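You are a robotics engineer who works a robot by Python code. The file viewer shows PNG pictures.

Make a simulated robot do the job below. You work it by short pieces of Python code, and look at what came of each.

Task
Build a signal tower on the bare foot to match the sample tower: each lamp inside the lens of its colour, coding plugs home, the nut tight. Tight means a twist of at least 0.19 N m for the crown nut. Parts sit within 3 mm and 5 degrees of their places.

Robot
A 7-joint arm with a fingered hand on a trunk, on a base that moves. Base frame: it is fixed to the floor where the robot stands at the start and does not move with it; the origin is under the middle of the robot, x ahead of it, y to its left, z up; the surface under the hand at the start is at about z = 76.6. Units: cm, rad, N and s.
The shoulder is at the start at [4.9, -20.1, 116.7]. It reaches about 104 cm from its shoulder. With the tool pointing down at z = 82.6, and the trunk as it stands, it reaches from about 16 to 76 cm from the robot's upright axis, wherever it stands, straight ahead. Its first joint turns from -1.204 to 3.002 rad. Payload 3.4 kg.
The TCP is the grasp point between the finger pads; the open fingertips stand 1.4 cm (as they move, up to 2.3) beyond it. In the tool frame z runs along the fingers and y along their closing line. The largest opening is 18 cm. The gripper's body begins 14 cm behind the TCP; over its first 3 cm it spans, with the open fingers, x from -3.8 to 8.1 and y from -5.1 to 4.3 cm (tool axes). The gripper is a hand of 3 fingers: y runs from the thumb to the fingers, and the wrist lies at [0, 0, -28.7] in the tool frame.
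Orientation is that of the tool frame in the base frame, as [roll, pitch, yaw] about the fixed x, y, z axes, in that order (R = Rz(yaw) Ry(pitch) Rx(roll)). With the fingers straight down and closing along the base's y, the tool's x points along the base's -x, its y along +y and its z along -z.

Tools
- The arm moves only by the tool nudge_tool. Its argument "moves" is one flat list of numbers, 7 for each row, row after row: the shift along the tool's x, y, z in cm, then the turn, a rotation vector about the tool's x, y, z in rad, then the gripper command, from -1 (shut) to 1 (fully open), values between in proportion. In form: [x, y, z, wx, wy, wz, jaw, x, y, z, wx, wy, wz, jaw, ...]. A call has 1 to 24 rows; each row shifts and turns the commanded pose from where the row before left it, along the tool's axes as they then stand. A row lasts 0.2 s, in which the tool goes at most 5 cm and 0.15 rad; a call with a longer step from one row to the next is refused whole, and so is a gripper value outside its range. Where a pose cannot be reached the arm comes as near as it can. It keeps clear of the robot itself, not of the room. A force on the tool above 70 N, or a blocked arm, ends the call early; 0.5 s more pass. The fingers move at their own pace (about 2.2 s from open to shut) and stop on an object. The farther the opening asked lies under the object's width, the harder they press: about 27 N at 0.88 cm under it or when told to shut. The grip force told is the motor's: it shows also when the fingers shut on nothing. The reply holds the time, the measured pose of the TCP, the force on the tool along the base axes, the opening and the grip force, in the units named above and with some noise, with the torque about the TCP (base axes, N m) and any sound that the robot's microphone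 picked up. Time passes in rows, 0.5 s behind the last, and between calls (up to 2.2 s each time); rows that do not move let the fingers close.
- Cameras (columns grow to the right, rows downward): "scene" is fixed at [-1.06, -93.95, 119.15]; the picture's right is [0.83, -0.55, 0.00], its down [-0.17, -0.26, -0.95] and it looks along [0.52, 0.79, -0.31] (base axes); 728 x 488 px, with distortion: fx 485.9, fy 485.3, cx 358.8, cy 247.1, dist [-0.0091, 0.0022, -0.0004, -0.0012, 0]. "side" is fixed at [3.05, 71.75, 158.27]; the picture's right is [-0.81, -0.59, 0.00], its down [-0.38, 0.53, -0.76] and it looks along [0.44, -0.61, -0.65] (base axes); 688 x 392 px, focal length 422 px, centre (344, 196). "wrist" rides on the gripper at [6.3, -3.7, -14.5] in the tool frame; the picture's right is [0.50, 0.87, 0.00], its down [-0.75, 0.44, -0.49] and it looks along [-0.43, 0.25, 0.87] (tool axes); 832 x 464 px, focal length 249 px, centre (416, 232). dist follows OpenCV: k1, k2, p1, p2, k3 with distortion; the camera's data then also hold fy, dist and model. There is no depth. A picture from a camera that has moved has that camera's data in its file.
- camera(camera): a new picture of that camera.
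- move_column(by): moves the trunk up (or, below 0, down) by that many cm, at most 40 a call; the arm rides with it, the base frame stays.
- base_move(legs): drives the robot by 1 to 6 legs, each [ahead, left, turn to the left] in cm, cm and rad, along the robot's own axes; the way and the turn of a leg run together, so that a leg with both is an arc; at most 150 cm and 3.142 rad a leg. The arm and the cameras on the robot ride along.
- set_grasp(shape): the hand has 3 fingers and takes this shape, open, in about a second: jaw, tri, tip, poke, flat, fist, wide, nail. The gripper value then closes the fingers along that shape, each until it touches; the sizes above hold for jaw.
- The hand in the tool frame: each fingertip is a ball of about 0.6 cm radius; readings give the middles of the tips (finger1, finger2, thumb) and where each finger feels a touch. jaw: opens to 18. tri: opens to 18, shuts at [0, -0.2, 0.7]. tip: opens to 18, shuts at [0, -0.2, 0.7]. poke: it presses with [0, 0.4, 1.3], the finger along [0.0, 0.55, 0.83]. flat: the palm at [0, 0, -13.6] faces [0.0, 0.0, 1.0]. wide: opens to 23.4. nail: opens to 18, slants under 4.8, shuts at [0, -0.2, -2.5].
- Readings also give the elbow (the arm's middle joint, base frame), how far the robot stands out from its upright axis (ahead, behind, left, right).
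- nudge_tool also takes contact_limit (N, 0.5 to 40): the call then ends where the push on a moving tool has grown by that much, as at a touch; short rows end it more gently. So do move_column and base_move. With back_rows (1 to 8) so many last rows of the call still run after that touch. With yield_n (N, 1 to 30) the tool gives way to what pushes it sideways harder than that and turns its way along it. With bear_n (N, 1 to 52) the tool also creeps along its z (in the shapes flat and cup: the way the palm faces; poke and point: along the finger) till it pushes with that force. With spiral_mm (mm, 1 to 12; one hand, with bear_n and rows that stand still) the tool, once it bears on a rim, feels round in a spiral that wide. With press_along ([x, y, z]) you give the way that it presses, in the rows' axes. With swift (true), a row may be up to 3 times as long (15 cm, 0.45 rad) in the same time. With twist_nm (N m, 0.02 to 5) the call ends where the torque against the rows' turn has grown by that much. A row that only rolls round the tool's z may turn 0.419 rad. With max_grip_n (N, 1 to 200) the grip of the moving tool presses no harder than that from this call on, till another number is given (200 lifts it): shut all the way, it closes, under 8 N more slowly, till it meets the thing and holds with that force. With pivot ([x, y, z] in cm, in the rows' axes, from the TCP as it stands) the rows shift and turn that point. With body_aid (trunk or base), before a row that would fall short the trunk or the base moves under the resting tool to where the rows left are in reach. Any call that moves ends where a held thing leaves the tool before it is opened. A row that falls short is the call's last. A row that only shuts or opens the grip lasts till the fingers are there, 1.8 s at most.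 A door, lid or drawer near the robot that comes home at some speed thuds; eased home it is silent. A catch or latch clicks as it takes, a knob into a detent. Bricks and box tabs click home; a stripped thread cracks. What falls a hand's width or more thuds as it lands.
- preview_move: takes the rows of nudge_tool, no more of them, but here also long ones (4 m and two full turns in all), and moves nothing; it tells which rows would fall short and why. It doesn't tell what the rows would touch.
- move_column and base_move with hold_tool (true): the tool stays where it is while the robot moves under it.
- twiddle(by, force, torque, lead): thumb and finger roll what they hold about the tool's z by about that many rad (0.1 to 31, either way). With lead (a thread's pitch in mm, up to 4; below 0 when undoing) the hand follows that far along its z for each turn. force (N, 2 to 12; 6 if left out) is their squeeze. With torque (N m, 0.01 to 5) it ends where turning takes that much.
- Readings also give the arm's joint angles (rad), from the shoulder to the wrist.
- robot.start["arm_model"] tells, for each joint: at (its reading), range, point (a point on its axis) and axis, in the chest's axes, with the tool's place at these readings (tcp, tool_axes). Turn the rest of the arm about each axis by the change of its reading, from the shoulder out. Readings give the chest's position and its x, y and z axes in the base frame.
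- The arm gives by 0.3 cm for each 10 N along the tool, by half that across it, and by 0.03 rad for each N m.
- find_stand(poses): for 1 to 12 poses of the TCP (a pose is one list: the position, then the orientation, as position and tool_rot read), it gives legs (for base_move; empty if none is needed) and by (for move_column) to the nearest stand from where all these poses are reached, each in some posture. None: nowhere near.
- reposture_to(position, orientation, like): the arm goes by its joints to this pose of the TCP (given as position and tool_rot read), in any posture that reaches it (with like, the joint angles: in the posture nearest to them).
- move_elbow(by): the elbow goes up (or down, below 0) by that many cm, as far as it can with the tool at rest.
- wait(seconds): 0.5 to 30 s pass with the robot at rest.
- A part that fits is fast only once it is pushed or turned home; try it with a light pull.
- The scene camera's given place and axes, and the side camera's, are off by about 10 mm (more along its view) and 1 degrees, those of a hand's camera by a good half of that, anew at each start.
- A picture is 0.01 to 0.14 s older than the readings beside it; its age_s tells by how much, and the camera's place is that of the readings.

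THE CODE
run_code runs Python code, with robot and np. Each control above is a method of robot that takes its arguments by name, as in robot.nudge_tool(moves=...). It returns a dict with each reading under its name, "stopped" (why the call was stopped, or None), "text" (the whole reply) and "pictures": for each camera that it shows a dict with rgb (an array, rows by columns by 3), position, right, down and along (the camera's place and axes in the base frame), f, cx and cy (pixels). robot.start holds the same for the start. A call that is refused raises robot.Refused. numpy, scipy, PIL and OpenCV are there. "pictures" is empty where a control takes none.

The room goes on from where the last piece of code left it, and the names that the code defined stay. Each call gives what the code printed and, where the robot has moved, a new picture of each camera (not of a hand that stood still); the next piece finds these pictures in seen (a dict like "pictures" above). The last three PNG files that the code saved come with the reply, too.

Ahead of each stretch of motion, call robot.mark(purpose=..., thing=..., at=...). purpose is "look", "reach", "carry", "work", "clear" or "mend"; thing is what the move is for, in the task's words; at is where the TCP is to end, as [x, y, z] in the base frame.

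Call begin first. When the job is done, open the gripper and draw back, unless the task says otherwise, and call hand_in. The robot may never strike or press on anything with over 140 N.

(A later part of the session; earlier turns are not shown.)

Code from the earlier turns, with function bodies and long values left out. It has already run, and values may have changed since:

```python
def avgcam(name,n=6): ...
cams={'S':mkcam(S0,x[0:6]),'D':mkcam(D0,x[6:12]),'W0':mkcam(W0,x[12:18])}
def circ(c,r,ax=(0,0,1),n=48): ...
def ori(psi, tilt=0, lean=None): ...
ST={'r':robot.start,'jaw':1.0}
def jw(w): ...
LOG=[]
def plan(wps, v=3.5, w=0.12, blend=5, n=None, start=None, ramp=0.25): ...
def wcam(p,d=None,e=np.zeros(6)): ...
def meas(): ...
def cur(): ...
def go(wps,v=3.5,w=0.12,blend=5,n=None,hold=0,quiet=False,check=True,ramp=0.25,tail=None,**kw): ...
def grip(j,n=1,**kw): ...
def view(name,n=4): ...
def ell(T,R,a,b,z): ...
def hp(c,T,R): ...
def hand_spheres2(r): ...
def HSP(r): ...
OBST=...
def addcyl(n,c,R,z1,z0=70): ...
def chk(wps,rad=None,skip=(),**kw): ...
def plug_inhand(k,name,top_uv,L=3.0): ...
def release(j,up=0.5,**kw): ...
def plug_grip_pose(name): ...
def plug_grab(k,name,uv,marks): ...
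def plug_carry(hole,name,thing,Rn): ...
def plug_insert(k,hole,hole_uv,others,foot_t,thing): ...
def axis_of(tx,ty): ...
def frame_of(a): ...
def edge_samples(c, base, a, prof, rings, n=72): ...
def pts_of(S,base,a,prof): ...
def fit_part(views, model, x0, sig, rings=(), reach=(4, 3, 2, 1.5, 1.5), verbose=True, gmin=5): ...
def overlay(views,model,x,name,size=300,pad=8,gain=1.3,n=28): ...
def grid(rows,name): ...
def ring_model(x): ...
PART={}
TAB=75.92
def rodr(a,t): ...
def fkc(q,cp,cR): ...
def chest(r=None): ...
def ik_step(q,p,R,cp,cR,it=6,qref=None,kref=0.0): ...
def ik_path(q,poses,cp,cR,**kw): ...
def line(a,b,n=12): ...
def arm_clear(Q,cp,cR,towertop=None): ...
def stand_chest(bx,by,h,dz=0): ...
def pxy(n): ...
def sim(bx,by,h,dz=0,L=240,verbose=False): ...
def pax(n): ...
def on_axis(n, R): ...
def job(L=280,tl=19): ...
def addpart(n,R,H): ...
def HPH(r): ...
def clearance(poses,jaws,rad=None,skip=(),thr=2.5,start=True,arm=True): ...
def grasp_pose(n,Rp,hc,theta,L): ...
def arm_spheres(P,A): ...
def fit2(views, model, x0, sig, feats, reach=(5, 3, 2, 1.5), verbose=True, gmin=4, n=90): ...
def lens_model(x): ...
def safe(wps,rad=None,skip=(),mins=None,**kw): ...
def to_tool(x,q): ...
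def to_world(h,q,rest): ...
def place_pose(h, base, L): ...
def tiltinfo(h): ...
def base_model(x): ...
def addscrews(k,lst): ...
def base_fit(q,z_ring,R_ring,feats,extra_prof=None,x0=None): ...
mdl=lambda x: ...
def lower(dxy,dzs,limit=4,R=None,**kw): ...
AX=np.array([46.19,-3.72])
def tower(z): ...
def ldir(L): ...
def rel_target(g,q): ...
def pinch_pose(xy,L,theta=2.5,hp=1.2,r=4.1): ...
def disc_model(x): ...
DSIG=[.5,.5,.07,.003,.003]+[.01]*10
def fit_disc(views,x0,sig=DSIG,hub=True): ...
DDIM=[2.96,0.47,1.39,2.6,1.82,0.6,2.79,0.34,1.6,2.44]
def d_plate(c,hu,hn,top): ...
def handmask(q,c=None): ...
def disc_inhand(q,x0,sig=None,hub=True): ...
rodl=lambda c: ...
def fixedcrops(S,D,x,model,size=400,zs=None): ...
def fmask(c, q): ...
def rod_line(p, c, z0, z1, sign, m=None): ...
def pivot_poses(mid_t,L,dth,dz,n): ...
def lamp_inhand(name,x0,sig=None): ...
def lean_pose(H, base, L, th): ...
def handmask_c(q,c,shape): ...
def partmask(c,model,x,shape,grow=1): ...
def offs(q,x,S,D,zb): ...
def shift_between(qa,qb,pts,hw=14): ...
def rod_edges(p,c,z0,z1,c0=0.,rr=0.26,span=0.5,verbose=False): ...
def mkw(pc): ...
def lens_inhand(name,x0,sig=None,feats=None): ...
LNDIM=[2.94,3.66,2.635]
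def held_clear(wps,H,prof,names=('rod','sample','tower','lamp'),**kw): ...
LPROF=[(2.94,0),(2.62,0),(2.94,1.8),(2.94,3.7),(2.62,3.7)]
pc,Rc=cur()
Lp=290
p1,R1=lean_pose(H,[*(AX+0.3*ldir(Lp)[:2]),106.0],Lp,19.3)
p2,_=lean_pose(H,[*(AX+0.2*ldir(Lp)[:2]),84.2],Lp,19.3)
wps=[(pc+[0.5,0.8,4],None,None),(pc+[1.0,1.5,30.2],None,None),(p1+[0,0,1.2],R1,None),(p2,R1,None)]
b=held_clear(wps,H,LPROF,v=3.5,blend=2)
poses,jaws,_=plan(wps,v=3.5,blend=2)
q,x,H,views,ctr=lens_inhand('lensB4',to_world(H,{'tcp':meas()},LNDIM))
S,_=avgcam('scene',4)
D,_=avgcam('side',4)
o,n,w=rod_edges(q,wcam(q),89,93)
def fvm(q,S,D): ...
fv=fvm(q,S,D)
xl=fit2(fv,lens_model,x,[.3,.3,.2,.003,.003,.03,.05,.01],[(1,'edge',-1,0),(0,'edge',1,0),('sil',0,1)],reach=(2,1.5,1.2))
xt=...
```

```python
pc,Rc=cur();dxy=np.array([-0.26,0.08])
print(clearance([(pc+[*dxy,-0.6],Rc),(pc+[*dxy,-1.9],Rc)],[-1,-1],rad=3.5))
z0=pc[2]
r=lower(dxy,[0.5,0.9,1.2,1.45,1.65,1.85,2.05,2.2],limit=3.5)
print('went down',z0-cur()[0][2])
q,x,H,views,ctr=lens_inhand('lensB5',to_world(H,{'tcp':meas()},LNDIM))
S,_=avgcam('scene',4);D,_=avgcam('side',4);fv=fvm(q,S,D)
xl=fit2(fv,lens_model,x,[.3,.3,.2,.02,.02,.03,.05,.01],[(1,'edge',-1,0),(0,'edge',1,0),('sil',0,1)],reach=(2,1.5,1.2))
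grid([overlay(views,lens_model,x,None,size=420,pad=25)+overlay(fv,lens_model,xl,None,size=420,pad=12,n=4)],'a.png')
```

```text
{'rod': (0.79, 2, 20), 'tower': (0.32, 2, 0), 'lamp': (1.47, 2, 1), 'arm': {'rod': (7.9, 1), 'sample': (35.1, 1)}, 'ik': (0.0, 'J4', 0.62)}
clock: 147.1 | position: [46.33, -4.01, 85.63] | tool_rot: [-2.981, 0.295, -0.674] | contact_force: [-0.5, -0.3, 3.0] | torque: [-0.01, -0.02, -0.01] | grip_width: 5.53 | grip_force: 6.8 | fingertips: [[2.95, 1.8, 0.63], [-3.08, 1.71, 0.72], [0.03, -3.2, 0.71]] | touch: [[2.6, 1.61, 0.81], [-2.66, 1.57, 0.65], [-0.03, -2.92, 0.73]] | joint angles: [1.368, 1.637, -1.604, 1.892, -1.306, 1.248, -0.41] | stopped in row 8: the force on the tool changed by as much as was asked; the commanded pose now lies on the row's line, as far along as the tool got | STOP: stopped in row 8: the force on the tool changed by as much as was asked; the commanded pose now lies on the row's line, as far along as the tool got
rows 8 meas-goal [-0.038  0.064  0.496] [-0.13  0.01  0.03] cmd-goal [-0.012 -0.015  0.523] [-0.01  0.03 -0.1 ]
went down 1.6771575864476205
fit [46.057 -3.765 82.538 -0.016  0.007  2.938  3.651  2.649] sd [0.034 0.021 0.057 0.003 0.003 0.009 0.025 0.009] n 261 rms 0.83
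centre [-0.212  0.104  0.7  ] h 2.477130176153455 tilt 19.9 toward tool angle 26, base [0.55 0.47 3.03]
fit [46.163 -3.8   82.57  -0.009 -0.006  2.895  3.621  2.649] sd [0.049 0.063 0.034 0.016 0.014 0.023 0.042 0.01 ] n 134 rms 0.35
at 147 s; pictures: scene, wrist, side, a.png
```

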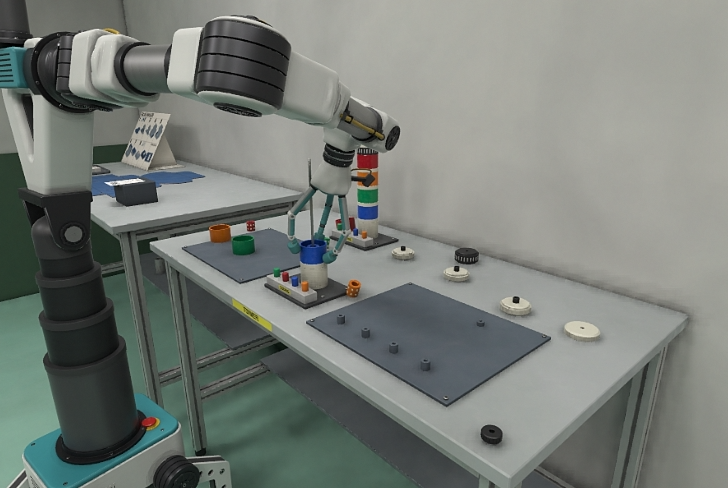

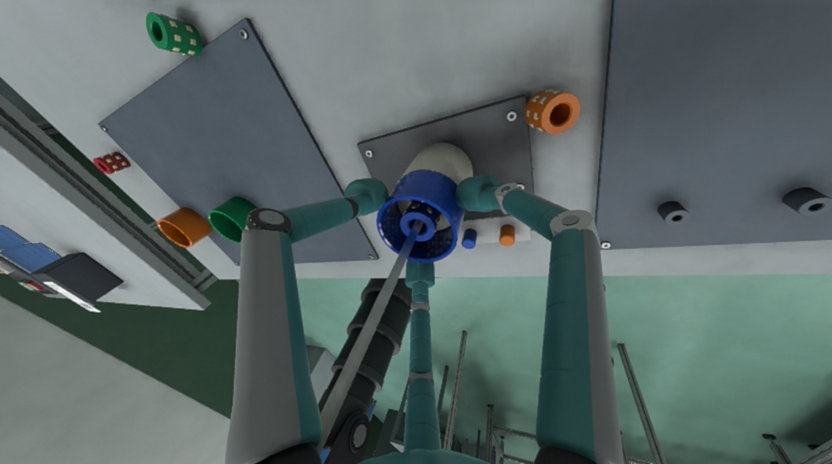

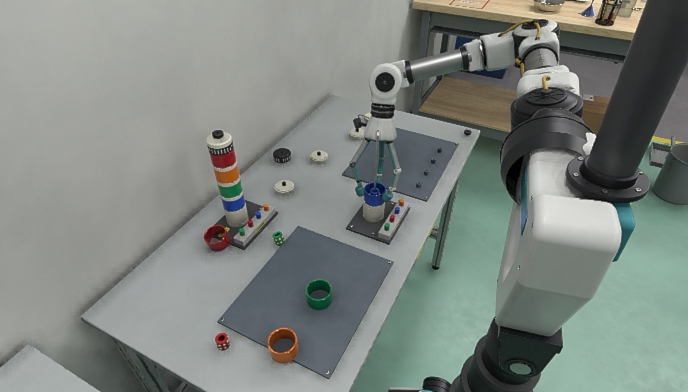

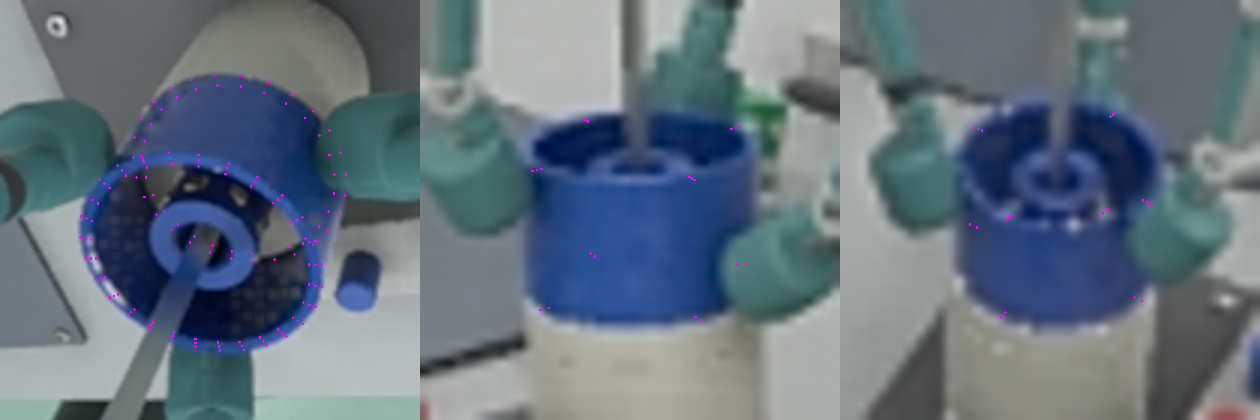

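```python
tower(86.2);OBST.pop('lamp',None)
pc,Rc=cur();j0=ST['jaw'];ST['jaw']=jw(7.2)
for nm in ('d4','d3','d2'):
  for L in (190,215,240,270,300):
    g,Rg=pinch_pose(PART[nm][:2],L,1.5,1.1);pre=g+[0,0,4.5]
    wps=[(pc+[0,-0.2,3.3],None,None),(pc+ldir(295)*6.5+[0,0,4.2],None,None),(pre+[-3,2,3],Rg,jw(7.6)),(pre,Rg,jw(7.6)),(g,Rg,None)]
    print(nm,L,g.round(1),end=' ');chk(wps,v=4,blend=2,skip=('table',))
ST['jaw']=j0
```

```text
d4 190 [ 71.5 -36.9  77.7] clear 27 {'rod': (0.8, 0, 20), 'tower': (0.58, 0, 1), 'd4': (0.37, 26, 2), 'matR': (-0.3, 27, 0), 'arm': {'rod': (8.5, 0), 'sample': (35.3, 0)}, 'ik': (0.0, 'J4', 0.15)}
d4 215 [ 71.8 -37.7  77.7] clear 22 {'rod': (0.8, 0, 20), 'tower': (0.58, 0, 1), 'd4': (0.36, 21, 2), 'matR': (-0.3, 22, 0), 'arm': {'rod': (8.5, 0), 'sample': (35.3, 0)}, 'ik': (0.7, 'J3', 0.0)}
d4 240 [ 72.5 -38.3  77.7] clear 18 {'rod': (0.8, 0, 20), 'tower': (0.58, 0, 1), 'd4': (0.36, 18, 2), 'matR': (1.18, 18, 0), 'arm': {'rod': (8.6, 0), 'sample': (35.4, 0)}, 'ik': (18.41, 'J3', 0.0)}
d4 270 [ 73.5 -38.6  77.7] clear 18 {'rod': (0.8, 0, 20), 'tower': (0.58, 0, 1), 'd4': (0.35, 17, 2), 'matR': (1.38, 18, 1), 'arm': {'rod': (8.6, 0), 'sample': (35.4, 0)}, 'ik': (21.17, 'J3', 0.0)}
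d4 300 [ 74.5 -38.3  77.7] clear 18 {'rod': (0.8, 0, 20), 'tower': (0.58, 0, 1), 'd4': (0.36, 18, 2), 'matR': (1.5, 18, 11), 'arm': {'rod': (8.6, 0), 'sample': (35.4, 0)}, 'ik': (20.83, 'J3', 0.0)}
d3 190 [ 73.9 -17.7  77.7] clear 26 {'rod': (0.8, 0, 20), 'tower': (0.58, 0, 1), 'd3': (0.38, 25, 1), 'arm': {'rod': (8.5, 0), 'sample': (29.1, 20)}, 'ik': (0.0, 'J6', 0.6)}
d3 215 [ 74.2 -18.6  77.7] clear 22 {'rod': (0.8, 0, 20), 'tower': (0.58, 0, 1), 'd3': (0.38, 21, 1), 'arm': {'rod': (8.5, 0), 'sample': (30.0, 16)}, 'ik': (0.0, 'J6', 0.6)}
d3 240 [ 74.9 -19.2  77.7] clear 17 {'rod': (0.8, 0, 20), 'tower': (0.58, 0, 1), 'd3': (0.38, 16, 1), 'arm': {'rod': (8.6, 0), 'sample': (30.9, 12)}, 'ik': (0.0, 'J6', 0.58)}
d3 270 [ 75.9 -19.5  77.7] clear 15 {'rod': (0.8, 0, 20), 'tower': (0.58, 0, 1), 'd3': (0.38, 14, 2), 'arm': {'rod': (8.6, 0), 'sample': (30.9, 10)}, 'ik': (0.0, 'J4', 0.53)}
d3 300 [ 77.  -19.2  77.7] clear 15 {'rod': (0.8, 0, 20), 'tower': (0.58, 0, 1), 'd3': (0.38, 14, 2), 'arm': {'rod': (8.6, 0), 'sample': (30.5, 10)}, 'ik': (0.0, 'J4', 0.41)}
d2 190 [73.   1.  77.7] clear 26 {'rod': (0.8, 0, 20), 'tower': (0.58, 0, 1), 'd2': (0.31, 25, 2), 'arm': {'rod': (8.2, 25), 'sample': (11.3, 25)}, 'ik': (0.0, 'J6', 0.58)}
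d2 215 [73.3  0.2 77.7] clear 22 {'rod': (0.8, 0, 20), 'tower': (0.58, 0, 1), 'd2': (0.4, 22, 1), 'arm': {'rod': (8.5, 0), 'sample': (12.2, 20)}, 'ik': (0.0, 'J6', 0.58)}
d2 240 [74.  -0.4 77.7] clear 17 {'rod': (0.8, 0, 20), 'tower': (0.58, 0, 1), 'd2': (0.31, 16, 1), 'arm': {'rod': (8.5, 16), 'sample': (12.8, 15)}, 'ik': (0.0, 'J6', 0.58)}
d2 270 [75.  -0.7 77.7] clear 15 {'rod': (0.8, 0, 20), 'tower': (0.58, 0, 1), 'd2': (0.23, 15, 1), 'arm': {'rod': (8.1, 14), 'sample': (13.0, 14)}, 'ik': (0.0, 'J6', 0.57)}
d2 300 [76.1 -0.4 77.7] clear 15 {'rod': (0.8, 0, 20), 'tower': (0.58, 0, 1), 'd2': (0.18, 14, 1), 'arm': {'rod': (7.0, 14), 'sample': (12.5, 14)}, 'ik': (0.0, 'J6', 0.54)}
at 147 s; pictures: none, as the robot has not moved
```

```python
j0=ST['jaw'];ST['jaw']=jw(7.2)
for L in (150,180,210,240):
  for th in (0,4,7):
    Rg=ori(L-150,th,140);g=np.r_[PART['d4'][:2],TAB+1.1]-Rg@[0,0,0.7];pre=g+[0,0,4.5]
    wps=[(pc+[0,-0.2,3.3],None,None),(pc+ldir(295)*6.5+[0,0,4.2],None,None),(pre+[-3,2,3],Rg,jw(7.4)),(pre,Rg,jw(7.4)),(g,Rg,None)]
    print(L,th,end=' ');chk(wps,v=4,blend=2,skip=('tower','rod'))
ST['jaw']=j0
```

```text
150 0 clear 34 {'table': (0.47, 34, 0), 'd4': (0.86, 34, 1), 'matR': (1.69, 34, 10), 'arm': {'rod': (8.4, 0), 'sample': (35.3, 0)}, 'ik': (19.66, 'J3', 0.0)}
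150 4 clear 34 {'table': (0.17, 34, 0), 'd4': (0.85, 33, 1), 'matR': (1.54, 34, 10), 'arm': {'rod': (8.4, 0), 'sample': (35.3, 0)}, 'ik': (0.0, 'J4', 0.14)}
150 7 clear 34 {'table': (-0.06, 34, 0), 'd4': (0.85, 33, 1), 'matR': (1.46, 34, 10), 'arm': {'rod': (8.4, 0), 'sample': (35.3, 0)}, 'ik': (0.0, 'J4', 0.39)}
180 0 clear 29 {'table': (0.47, 29, 0), 'd4': (0.86, 28, 2), 'matR': (0.87, 29, 0), 'arm': {'rod': (8.4, 0), 'sample': (35.3, 0)}, 'ik': (2.21, 'J3', 0.0)}
180 4 clear 29 {'table': (0.23, 29, 0), 'd4': (0.85, 28, 2), 'matR': (0.76, 29, 10), 'arm': {'rod': (8.4, 0), 'sample': (35.3, 0)}, 'ik': (0.0, 'J4', 0.14)}
180 7 clear 29 {'table': (0.06, 29, 0), 'd4': (0.84, 29, 2), 'matR': (0.65, 29, 10), 'arm': {'rod': (8.4, 0), 'sample': (35.3, 0)}, 'ik': (0.0, 'J4', 0.39)}
210 0 clear 23 {'table': (0.47, 23, 0), 'd4': (0.85, 22, 2), 'matR': (1.15, 23, 0), 'arm': {'rod': (8.5, 0), 'sample': (35.3, 0)}, 'ik': (19.91, 'J3', 0.0)}
210 4 clear 23 {'table': (0.27, 23, 1), 'd4': (0.84, 22, 2), 'matR': (1.08, 23, 10), 'arm': {'rod': (8.5, 0), 'sample': (35.3, 0)}, 'ik': (0.0, 'J4', 0.14)}
210 7 clear 23 {'table': (0.13, 23, 1), 'd4': (0.82, 23, 2), 'matR': (1.02, 23, 10), 'arm': {'rod': (8.5, 0), 'sample': (35.3, 0)}, 'ik': (0.0, 'J4', 0.39)}
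240 0 clear 18 {'table': (0.47, 18, 0), 'd4': (0.85, 17, 2), 'matR': (2.45, 18, 10), 'arm': {'rod': (8.6, 0), 'sample': (35.4, 0)}, 'ik': (2.18, 'J3', 0.0)}
240 4 clear 18 {'table': (0.18, 18, 1), 'd4': (0.84, 17, 2), 'matR': (2.44, 18, 10), 'arm': {'rod': (8.6, 0), 'sample': (35.4, 0)}, 'ik': (0.0, 'J4', 0.14)}
240 7 clear 18 {'table': (-0.03, 18, 1), 'd4': (0.83, 18, 2), 'matR': (2.44, 18, 10), 'arm': {'rod': (8.6, 0), 'sample': (35.4, 0)}, 'ik': (0.0, 'J4', 0.39)}
at 147 s; pictures: none, as the robot has not moved
```

```python
L=285;g,Rg=pinch_pose(PART['d3'][:2],L,1.5,1.1);pre=g+[0,0,4.0]
pc,Rc=cur()
def mkw(pc): return [(pc+[0,-0.2,3.4],None,None),(pc+ldir(295)*7+[0,0,4.2],None,None),(pre+[-3,1,3],Rg,jw(7.6)),(pre,Rg,jw(7.6))]
j0=ST['jaw'];ST['jaw']=jw(7.0);c=safe(mkw(pc),v=3.5,blend=2);ST['jaw']=j0
robot.mark(purpose='clear',thing='blue lens',at=[float(v) for v in pc+ldir(295)*7+[0,0,4.2]])
r=grip(jw(7.0));pc,Rc=cur()
robot.mark(purpose='reach',thing='second deck disc',at=[float(v) for v in g])
r=go(mkw(pc),v=3.5,blend=2)
q=view('d3a');views=[(q,wcam(q),handmask(q))]
x=fit_disc(views,np.r_[PART['d3'][:2],TAB,0,0,DDIM])
S,_=avgcam('scene',4);D,_=avgcam('side',4);fv=[(S,cams['S'],None),(D,cams['D'],None)]
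xl=fit2(fv,lens_model,np.r_[AX,82.5,0,0,LNDIM],[.3,.3,.2,.03,.03,.03,.05,.01],[(1,'edge',-1,0),(0,'edge',1,0),('sil',0,1)],reach=(2,1.5,1.2))
grid([overlay(views,disc_model,x,None,size=420,pad=15)+overlay(fv,lens_model,xl,None,size=420,pad=12,n=4)],'a.png')
```

```text
clear 16 {'rod': (0.8, 0, 20), 'tower': (0.48, 1, 1), 'arm': {'rod': (8.6, 0), 'sample': (31.4, 12)}, 'ik': (0.0, 'J4', 0.54)}
clock: 148.2 | position: [46.31, -4.07, 85.54] | tool_rot: [-2.981, 0.295, -0.674] | contact_force: [0.0, 0.4, -0.4] | mean force: [-0.13, 0.11, 1.09] | torque: [-0.01, 0.02, -0.04] | grip_width: 7.0 | grip_force: 0.1 | fingertips: [[3.52, 2.08, 0.6], [-3.62, 2.11, 0.71], [-0.05, -4.15, 0.73]] | joint angles: [1.367, 1.637, -1.606, 1.89, -1.306, 1.246, -0.41] | STOP: None
rows 1 meas-goal [-0.046  0.019 -0.116] [-0.12 -0.02  0.13] cmd-goal [-0.005 -0.003 -0.015] [0.03 0.01 0.04]
clock: 152.5 | position: [76.5, -19.35, 81.83] | tool_rot: [-3.127, 0.026, -0.782] | contact_force: [1.3, 0.3, -0.4] | torque: [0.01, -0.03, -0.02] | grip_width: 7.45 | grip_force: 0.1 | fingertips: [[3.76, 2.18, 0.7], [-3.79, 2.19, 0.76], [-0.04, -4.36, 0.72]] | joint angles: [1.412, 1.005, -1.52, 0.606, -1.506, 1.408, -0.894] | STOP: None
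rows 16 meas-goal [0.024 0.031 0.164] [0.2  0.07 0.18] cmd-goal [0.022 0.02  0.07 ] [-0.09 -0.02  0.05]
fit [ 75.974 -17.436  76.046   0.     -0.001   2.964   0.47    1.393   2.6     1.818   0.598   2.792   0.341   1.6     2.455] sd [0.021 0.012 0.047 0.003 0.003 0.007 0.01  0.009 0.01  0.01  0.007 0.01  0.008 0.01  0.008] n 312 rms 0.38
fit [46.157 -3.761 82.546  0.016 -0.022  2.882  3.622  2.635] sd [0.036 0.041 0.029 0.015 0.013 0.017 0.039 0.01 ] n 210 rms 0.35
at 152 s; pictures: scene, wrist, side, a.png
```

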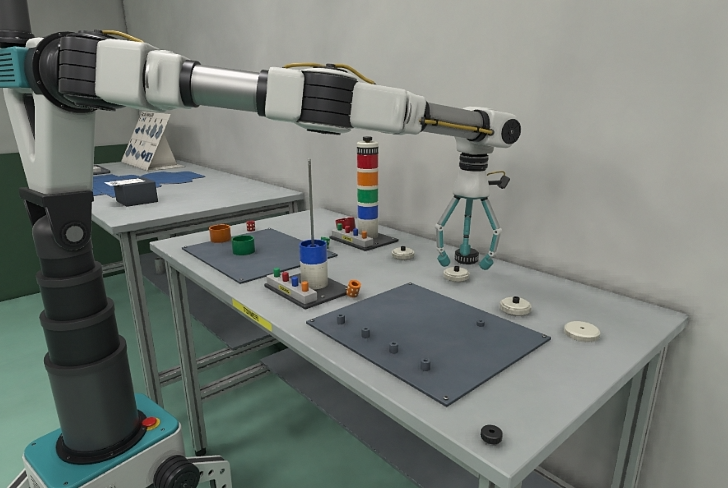

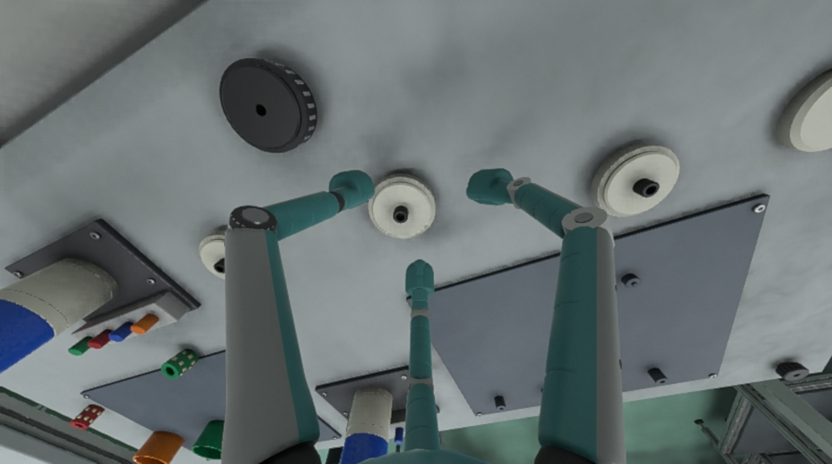

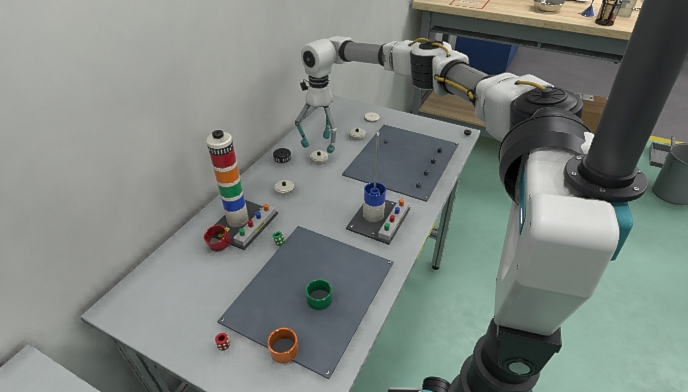

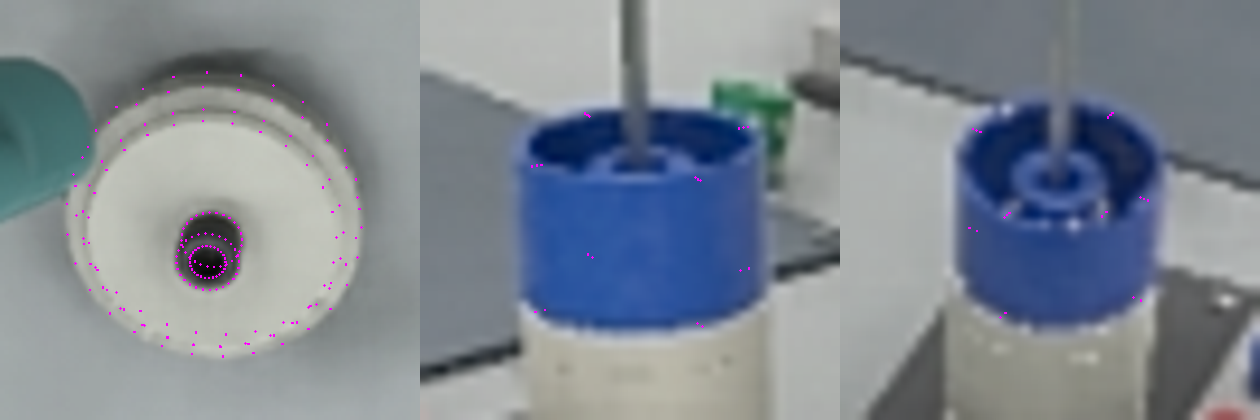

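```python
PART['d3'][:2]=x[:2]
g,Rg=pinch_pose(x[:2],L,1.5,1.1+(x[2]-TAB)*0.7);gt=rel_target(g,q);print(g,gt)
wps=[(gt+[0,0,2.0],Rg,None),(gt,Rg,None)]
safe(wps,v=1.3,blend=1)
r=go(wps,v=1.3,blend=1)
q=view('d3b');x,H,views=disc_inhand(q,x,DSIG,hub=False)
overlay(views,disc_model,x,'a.png',size=500,pad=25)
print([ (l.get('clock'),l.get('fingertips'),l.get('grip_width')) for l in LOG if 92<l.get('clock',0)<101])
```

```text
[ 76.509 -19.433  77.754] [ 76.507 -19.444  77.66 ]
clear 5 {'table': (0.29, 5, 0), 'd3': (0.37, 5, 1), 'arm': {'rod': (10.7, 4), 'sample': (31.5, 3)}, 'ik': (0.0, 'J4', 0.49)}
clock: 153.9 | position: [76.5, -19.31, 77.56] | tool_rot: [-3.127, 0.026, -0.782] | contact_force: [0.1, -0.7, 0.0] | torque: [0.0, 0.0, 0.04] | grip_width: 7.45 | grip_force: 0.0 | fingertips: [[3.76, 2.18, 0.7], [-3.79, 2.19, 0.76], [-0.04, -4.36, 0.72]] | joint angles: [1.339, 0.96, -1.508, 0.527, -1.478, 1.349, -0.937] | STOP: None
rows 5 meas-goal [-0.007  0.134 -0.1  ] [0.2  0.07 0.18] cmd-goal [-0.019  0.016 -0.01 ] [ 0.02 -0.04 -0.02]
fit [ 75.944 -17.327  75.878  -0.      0.001   2.952   0.47    1.39    2.6     1.819   0.598   2.79    0.344   1.6     2.449] sd [0.022 0.012 0.039 0.003 0.002 0.007 0.01  0.009 0.01  0.009 0.006 0.009 0.007 0.01  0.007] n 322 rms 0.4
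centre along f1 -2.04 across 0.02 height 1.04 tilt 1.8 toward tool angle 29, base [-1.75 -0.99  1.74]
[(92.6, [[2.47, 1.36, 0.62], [-3.39, 2.09, 0.76], [-0.01, -3.82, 0.65]], 5.98), (93.1, [[2.24, 1.39, 0.61], [-3.26, 2.07, 0.64], [0.04, -3.75, 0.77]], 5.89), (96.8, [[1.85, 1.04, 0.53], [-3.26, 2.07, 0.64], [0.04, -3.75, 0.77]], 5.79), (99.1, [[1.85, 1.04, 0.53], [-3.26, 2.07, 0.64], [-0.04, -3.56, 0.68]], 5.8)]
at 154 s; pictures: scene, wrist, side, a.png
```

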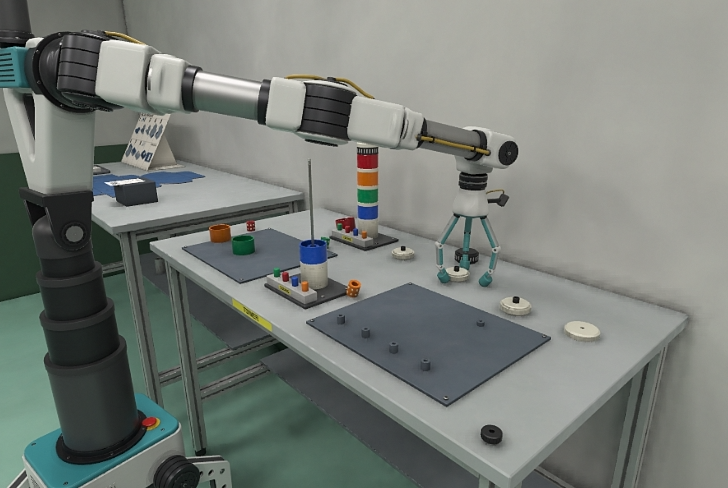

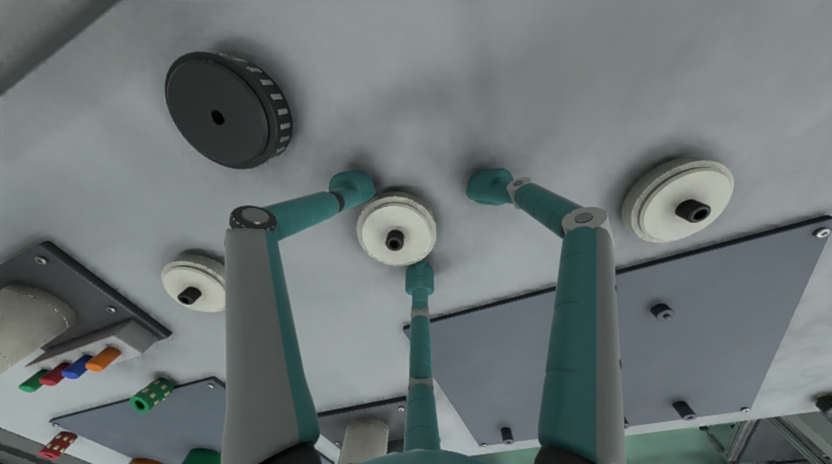

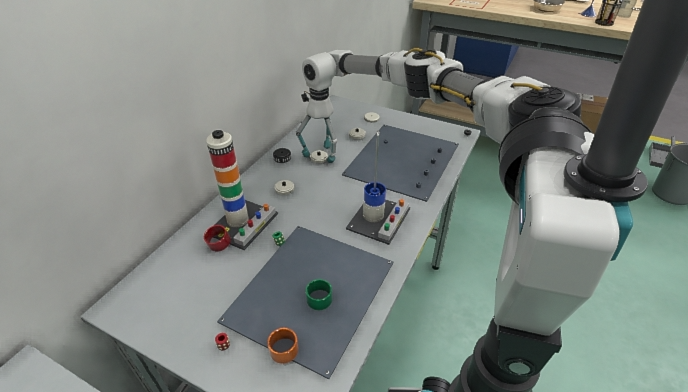

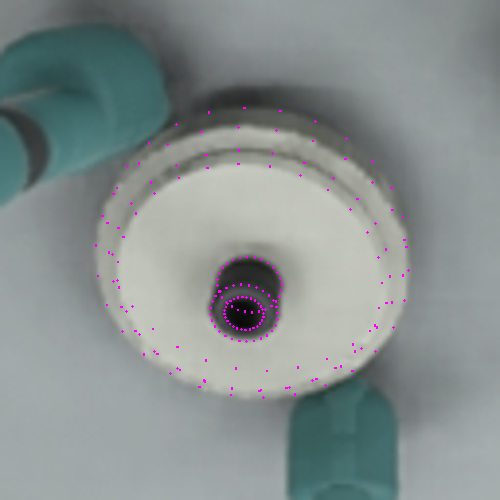

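```python
r=grip(-1,max_grip_n=7)
q=view('d3c');x,H,views=disc_inhand(q,x,hub=False)
overlay(views,disc_model,x,'a.png',size=500,pad=25)
OBST.pop('d3',None);OBST.pop('d3hub',None)
pc,Rc=cur();Lp=290
p1,R1=place_pose(H,[*AX,105.3],Lp)
wps=[(pc+[0,0,7],None,None),(p1+[7,-3,3],R1,None),(p1+[0,0,2],R1,None),(p1,R1,None)]
DPROF=[(2.6,0),(2.96,0.47),(2.96,1.39),(0.34,0),(1.5,0)]
chk(wps,rad=3.9,v=3.5,blend=3);held_clear(wps,H,DPROF,v=3.5,blend=3)
```

```text
clock: 154.9 | position: [76.5, -19.33, 77.57] | tool_rot: [-3.127, 0.026, -0.784] | contact_force: [-0.6, 0.4, -0.5] | mean force: [0.01, -0.03, 0.12] | torque: [0.02, -0.01, 0.01] | grip_width: 6.38 | grip_force: 0.0 | fingertips: [[2.88, 1.56, 0.77], [-3.52, 2.11, 0.72], [0.03, -4.04, 0.69]] | touch: [-, [-3.38, 1.59, 0.8], [-0.17, -3.45, 0.74]] | joint angles: [1.339, 0.962, -1.508, 0.527, -1.478, 1.349, -0.937] | STOP: None
rows 1 meas-goal [ 0.011  0.098 -0.08 ] [0.18 0.11 0.09] cmd-goal [ 0.004  0.007 -0.033] [ 0.04  0.04 -0.06]
fit [ 75.983 -17.399  75.906  -0.007   0.005   2.954   0.47    1.394   2.6     1.819   0.598   2.786   0.345   1.6     2.448] sd [0.028 0.016 0.047 0.005 0.004 0.008 0.01  0.009 0.01  0.009 0.006 0.009 0.007 0.01  0.007] n 313 rms 0.35
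centre along f1 -1.99 across 0.00 height 1.02 tilt 2.1 toward tool angle 21, base [-1.69 -0.98  1.72]
clear 20 {'table': (0.26, 0, 0), 'arm': {'rod': (10.9, 0), 'sample': (31.7, 0)}, 'ik': (0.0, 'J6', 0.02)}
held {'rod': (0.87, 20), 'sample': (27.7, 11), 'tower': (17.04, 11)}
at 155 s; pictures: scene, wrist, side, a.png
```

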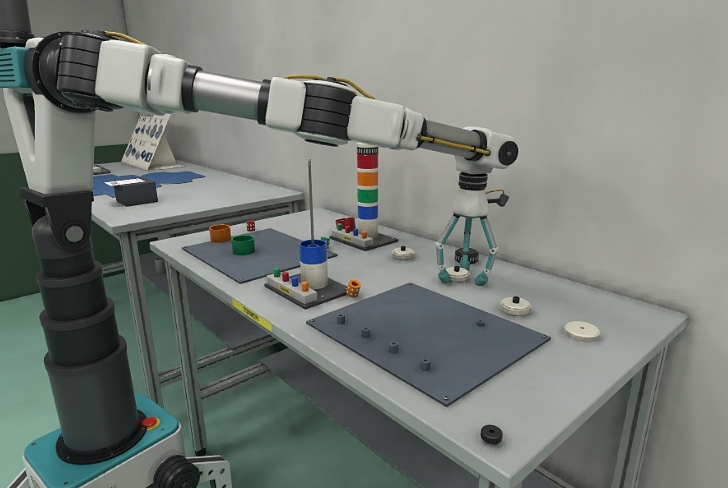

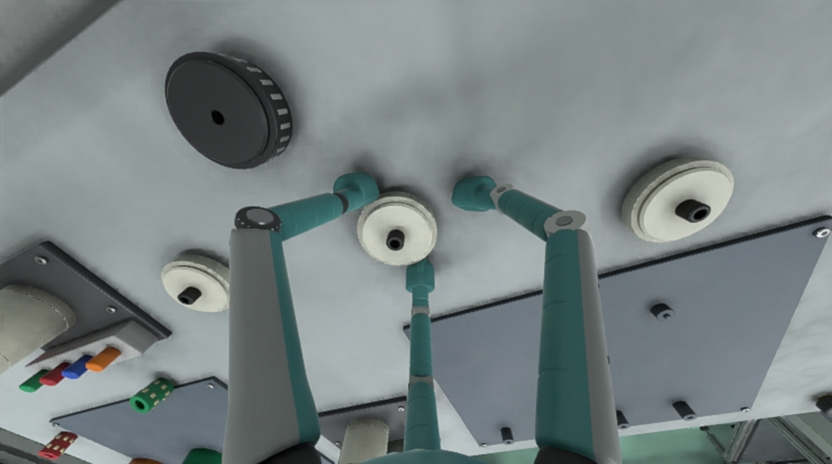

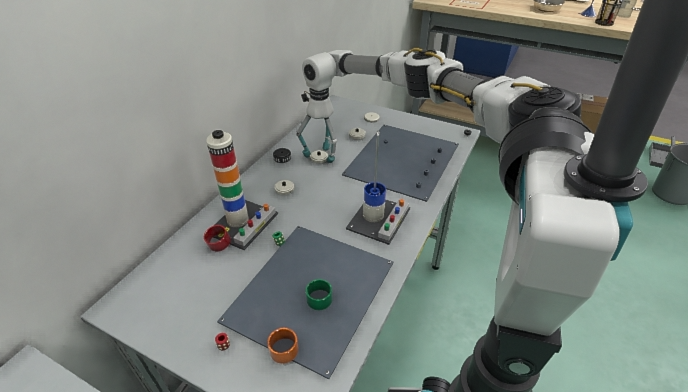

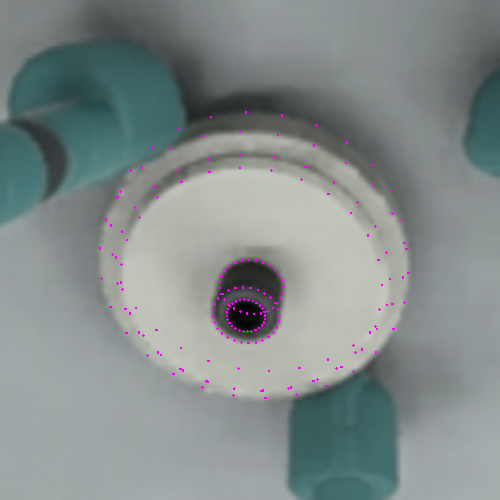

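```python
r=grip(-1,n=2,max_grip_n=7)
assert r['grip_force']>4
q=view('d3d');x,H,views=disc_inhand(q,x,hub=False)
pc,Rc=cur();Lp=285
p1,R1=place_pose(H,[*AX,105.3],Lp)
wps=[(pc+[0,0,7],None,None),(p1+[8,-3,1.8],R1,None),(p1+[0,0,1.2],R1,None),(p1,R1,None)]
safe(wps,rad=3.9,v=3.3,blend=2.5);b=held_clear(wps,H,DPROF,v=3.3,blend=2.5);assert b['rod'][0]>0.6
robot.mark(purpose='carry',thing='second deck disc',at=[float(p1[0]),float(p1[1]),87.0])
r=go(wps,v=3.3,blend=2.5)
q=view('d3e');x,H,views=disc_inhand(q,to_world(H,q,DDIM))
S,_=avgcam('scene',4);D,_=avgcam('side',4)
grid([overlay(views,disc_model,x,None,size=400,pad=25)+fixedcrops(S,D,x,disc_model)],'a.png')
```

```text
clock: 156.0 | position: [76.5, -19.33, 77.57] | tool_rot: [-3.127, 0.026, -0.784] | contact_force: [-0.4, -1.3, -1.0] | mean force: [-0.15, -0.04, 0.34] | torque: [0.0, 0.02, -0.02] | grip_width: 5.46 | grip_force: 2.7 | fingertips: [[1.22, 0.7, 0.84], [-3.66, 1.95, 0.79], [0.03, -4.04, 0.69]] | touch: [[0.75, 0.54, 0.78], -, [-0.35, -3.59, 0.63]] | joint angles: [1.339, 0.962, -1.508, 0.527, -1.478, 1.349, -0.937] | STOP: None
rows 2 meas-goal [ 0.007  0.091 -0.047] [0.14 0.07 0.15] cmd-goal [-0.013 -0.022  0.038] [-0.03 -0.05  0.11]
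Traceback (most recent call last):
  File "code114", line 3, in <module>
    assert r['grip_force']>4
           ^^^^^^^^^^^^^^^^^
AssertionError
at 156 s; pictures: scene, wrist, side
```

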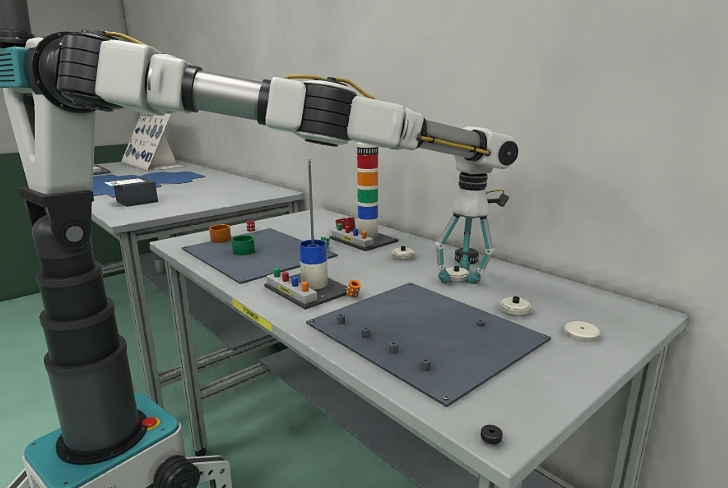

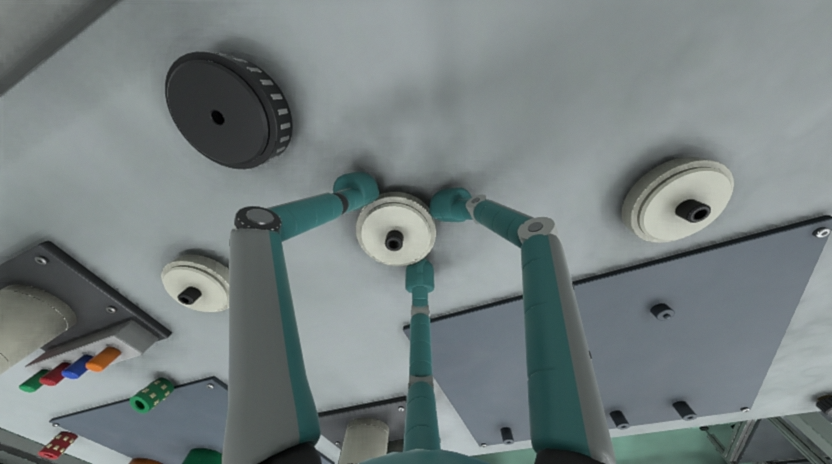

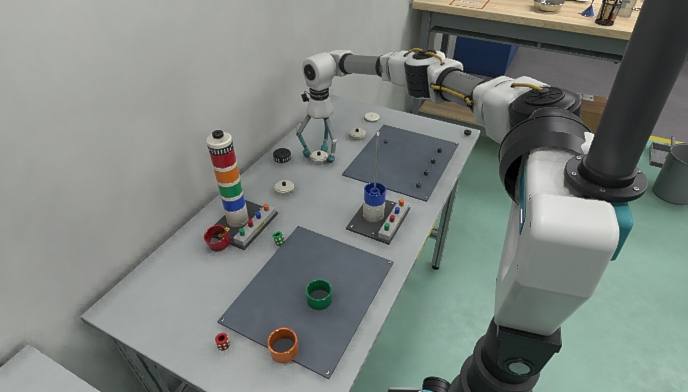

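```python
for l in LOG:
    if 88<l.get('clock',0)<104 or l.get('clock',0)>153: print(l['clock'],l['position'],'w',l['grip_width'],'F',l['grip_force'],[round(float(np.hypot(*t[:2])),2) for t in l['fingertips']],l.get('touch'))
q=view('d3d');x,H,views=disc_inhand(q,x,hub=False)
import linecache
for k,v in list(linecache.cache.items()):
    if k.startswith('code') and len(v)>2 and 'pinch_pose(' in ''.join(v[2]) and int(k[4:])<100:
        pass
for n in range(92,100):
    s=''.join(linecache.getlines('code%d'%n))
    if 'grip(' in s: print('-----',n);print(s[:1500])
```

```text
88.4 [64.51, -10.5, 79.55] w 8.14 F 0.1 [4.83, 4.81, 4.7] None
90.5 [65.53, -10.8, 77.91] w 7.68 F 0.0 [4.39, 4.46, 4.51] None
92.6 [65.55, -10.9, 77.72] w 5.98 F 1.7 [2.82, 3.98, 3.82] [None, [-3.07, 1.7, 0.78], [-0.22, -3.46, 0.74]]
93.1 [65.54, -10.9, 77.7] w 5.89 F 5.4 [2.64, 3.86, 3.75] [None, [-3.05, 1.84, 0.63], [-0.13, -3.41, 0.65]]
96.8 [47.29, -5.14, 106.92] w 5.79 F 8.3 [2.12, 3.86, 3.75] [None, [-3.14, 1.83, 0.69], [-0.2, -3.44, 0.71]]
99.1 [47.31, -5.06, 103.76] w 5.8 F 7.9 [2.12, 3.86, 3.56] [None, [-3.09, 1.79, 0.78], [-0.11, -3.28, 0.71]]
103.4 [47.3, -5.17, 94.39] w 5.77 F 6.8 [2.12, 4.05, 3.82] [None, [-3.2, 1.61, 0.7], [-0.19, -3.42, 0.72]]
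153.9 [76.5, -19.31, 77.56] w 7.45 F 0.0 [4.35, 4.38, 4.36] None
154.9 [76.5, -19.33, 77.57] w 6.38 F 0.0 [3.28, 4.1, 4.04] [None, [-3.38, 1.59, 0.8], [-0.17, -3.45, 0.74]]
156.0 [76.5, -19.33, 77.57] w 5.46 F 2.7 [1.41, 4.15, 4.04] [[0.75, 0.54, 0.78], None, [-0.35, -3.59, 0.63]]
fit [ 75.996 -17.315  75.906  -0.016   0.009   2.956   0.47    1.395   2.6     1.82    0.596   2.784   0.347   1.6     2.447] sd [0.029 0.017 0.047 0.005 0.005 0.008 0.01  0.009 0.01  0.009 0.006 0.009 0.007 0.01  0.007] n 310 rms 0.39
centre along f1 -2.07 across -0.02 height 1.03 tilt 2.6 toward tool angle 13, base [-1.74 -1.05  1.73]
at 156 s; pictures: none, as the robot has not moved
```

```python
robot.mark(purpose='reach',thing='second deck disc',at=[float(v) for v in cur()[0]])
r=grip(jw(5.6),n=3,max_grip_n=7)
print([round(float(np.hypot(*t[:2])),2) for t in r['fingertips']])
q=view('d3d');x,H,views=disc_inhand(q,x,hub=False)
```

```text
clock: 157.2 | position: [76.5, -19.32, 77.58] | tool_rot: [-3.127, 0.026, -0.784] | contact_force: [0.3, 0.6, 0.7] | mean force: [-0.01, -0.01, -0.11] | torque: [-0.02, 0.01, 0.01] | grip_width: 6.0 | grip_force: 5.0 | fingertips: [[2.62, 1.48, 0.8], [-3.42, 2.07, 0.78], [0.06, -3.91, 0.73]] | touch: [-, [-3.13, 1.66, 0.91], [-0.37, -3.4, 0.82]] | joint angles: [1.339, 0.962, -1.508, 0.527, -1.478, 1.349, -0.937] | STOP: None
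rows 3 meas-goal [ 0.02   0.122 -0.075] [0.18 0.12 0.05] cmd-goal [ 0.019  0.014 -0.011] [ 0.11  0.06 -0.03]
[3.01, 4.0, 3.91]
fit [ 75.873 -17.122  75.924  -0.018   0.008   2.958   0.47    1.396   2.6     1.819   0.595   2.784   0.346   1.6     2.446] sd [0.029 0.017 0.048 0.005 0.005 0.008 0.01  0.009 0.01  0.009 0.006 0.009 0.008 0.01  0.007] n 313 rms 0.43
centre along f1 -2.28 across 0.05 height 1.02 tilt 2.6 toward tool angle 10, base [-1.95 -1.09  1.72]
at 157 s; pictures: scene, wrist, side
```

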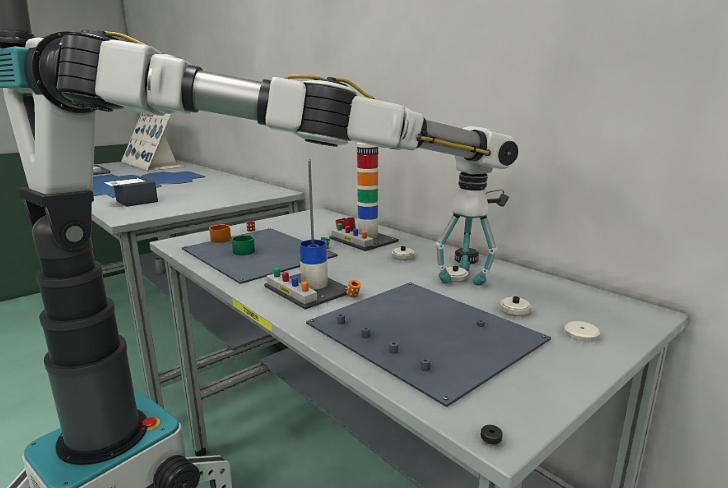

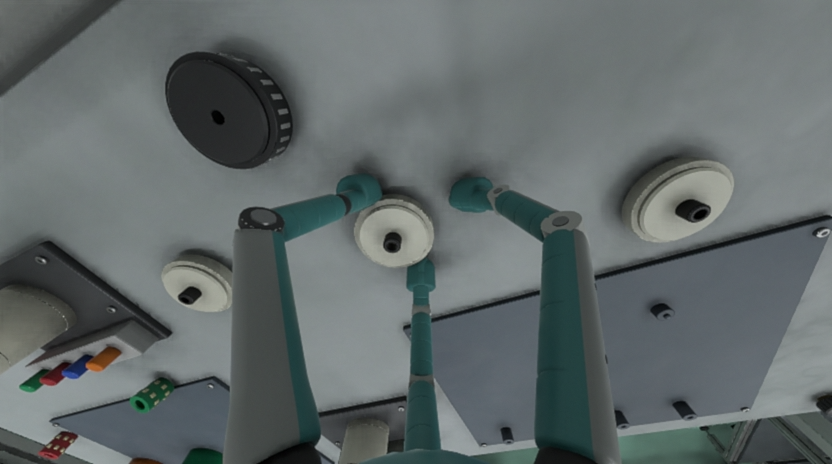

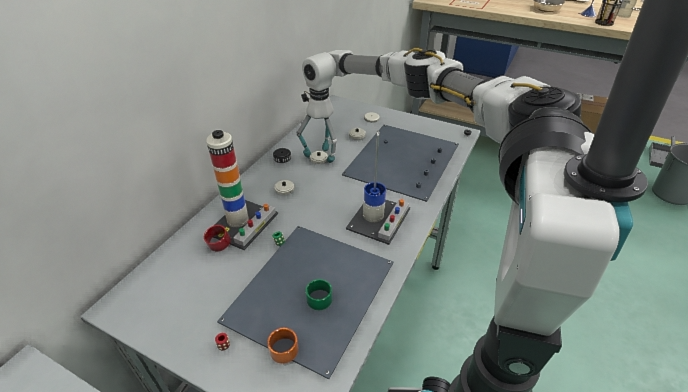

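```python
pc,Rc=cur();Lp=285
H=(H[0],np.array(to_tool(np.r_[x[:3],0,0],q)[1]))
p1,R1=place_pose(H,[*AX,105.3],Lp)
wps=[(pc+[0,0,7],None,None),(p1+[8,-3,1.8],R1,None),(p1+[0,0,1.2],R1,None),(p1,R1,None)]
safe(wps,rad=3.9,v=3.2,blend=2.5);b=held_clear(wps,H,DPROF,v=3.2,blend=2.5);assert b['rod'][0]>0.6
robot.mark(purpose='carry',thing='second deck disc',at=[float(p1[0]),float(p1[1]),87.0])
r=go(wps,v=3.2,blend=2.5)
q=view('d3e');x,H,views=disc_inhand(q,to_world(H,q,DDIM))
S,_=avgcam('scene',4);D,_=avgcam('side',4)
grid([overlay(views,disc_model,x,None,size=400,pad=25)+fixedcrops(S,D,x,disc_model)],'a.png')
```

```text
clear 21 {'table': (0.28, 0, 0), 'arm': {'rod': (10.9, 0), 'sample': (31.8, 0)}, 'ik': (0.0, 'J6', 0.05)}
held {'rod': (0.87, 21), 'sample': (27.35, 12), 'tower': (16.88, 12)}
clock: 162.7 | position: [46.71, -5.83, 106.96] | tool_rot: [-3.127, 0.03, -0.787] | contact_force: [-0.1, 0.7, -1.7] | torque: [0.02, 0.0, -0.02] | grip_width: 5.53 | grip_force: 0.2 | fingertips: [[1.94, 1.04, 0.66], [-3.33, 1.94, 0.66], [-0.03, -3.73, 0.64]] | touch: [-, [-3.1, 1.5, 0.79], [-0.12, -3.54, 0.69]] | joint angles: [1.71, 1.532, -1.274, 1.986, -1.381, 1.906, 0.009] | STOP: None
rows 21 meas-goal [-0.104  0.089  0.004] [ 0.16  0.16 -0.1 ] cmd-goal [ 0.004  0.028 -0.055] [-0.07  0.02 -0.14]
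fit [ 46.474  -3.409 105.11   -0.121   0.141   2.945   0.47    1.399   2.6     1.81    0.597   2.79    0.346   1.6     2.454] sd [0.048 0.029 0.072 0.008 0.008 0.009 0.01  0.009 0.01  0.009 0.008 0.01  0.009 0.01  0.008] n 281 rms 0.85
centre along f1 -2.59 across -0.30 height 1.26 tilt 12.3 toward tool angle 7, base [-1.82 -1.51  1.93]
at 163 s; pictures: scene, wrist, side, a.png
```

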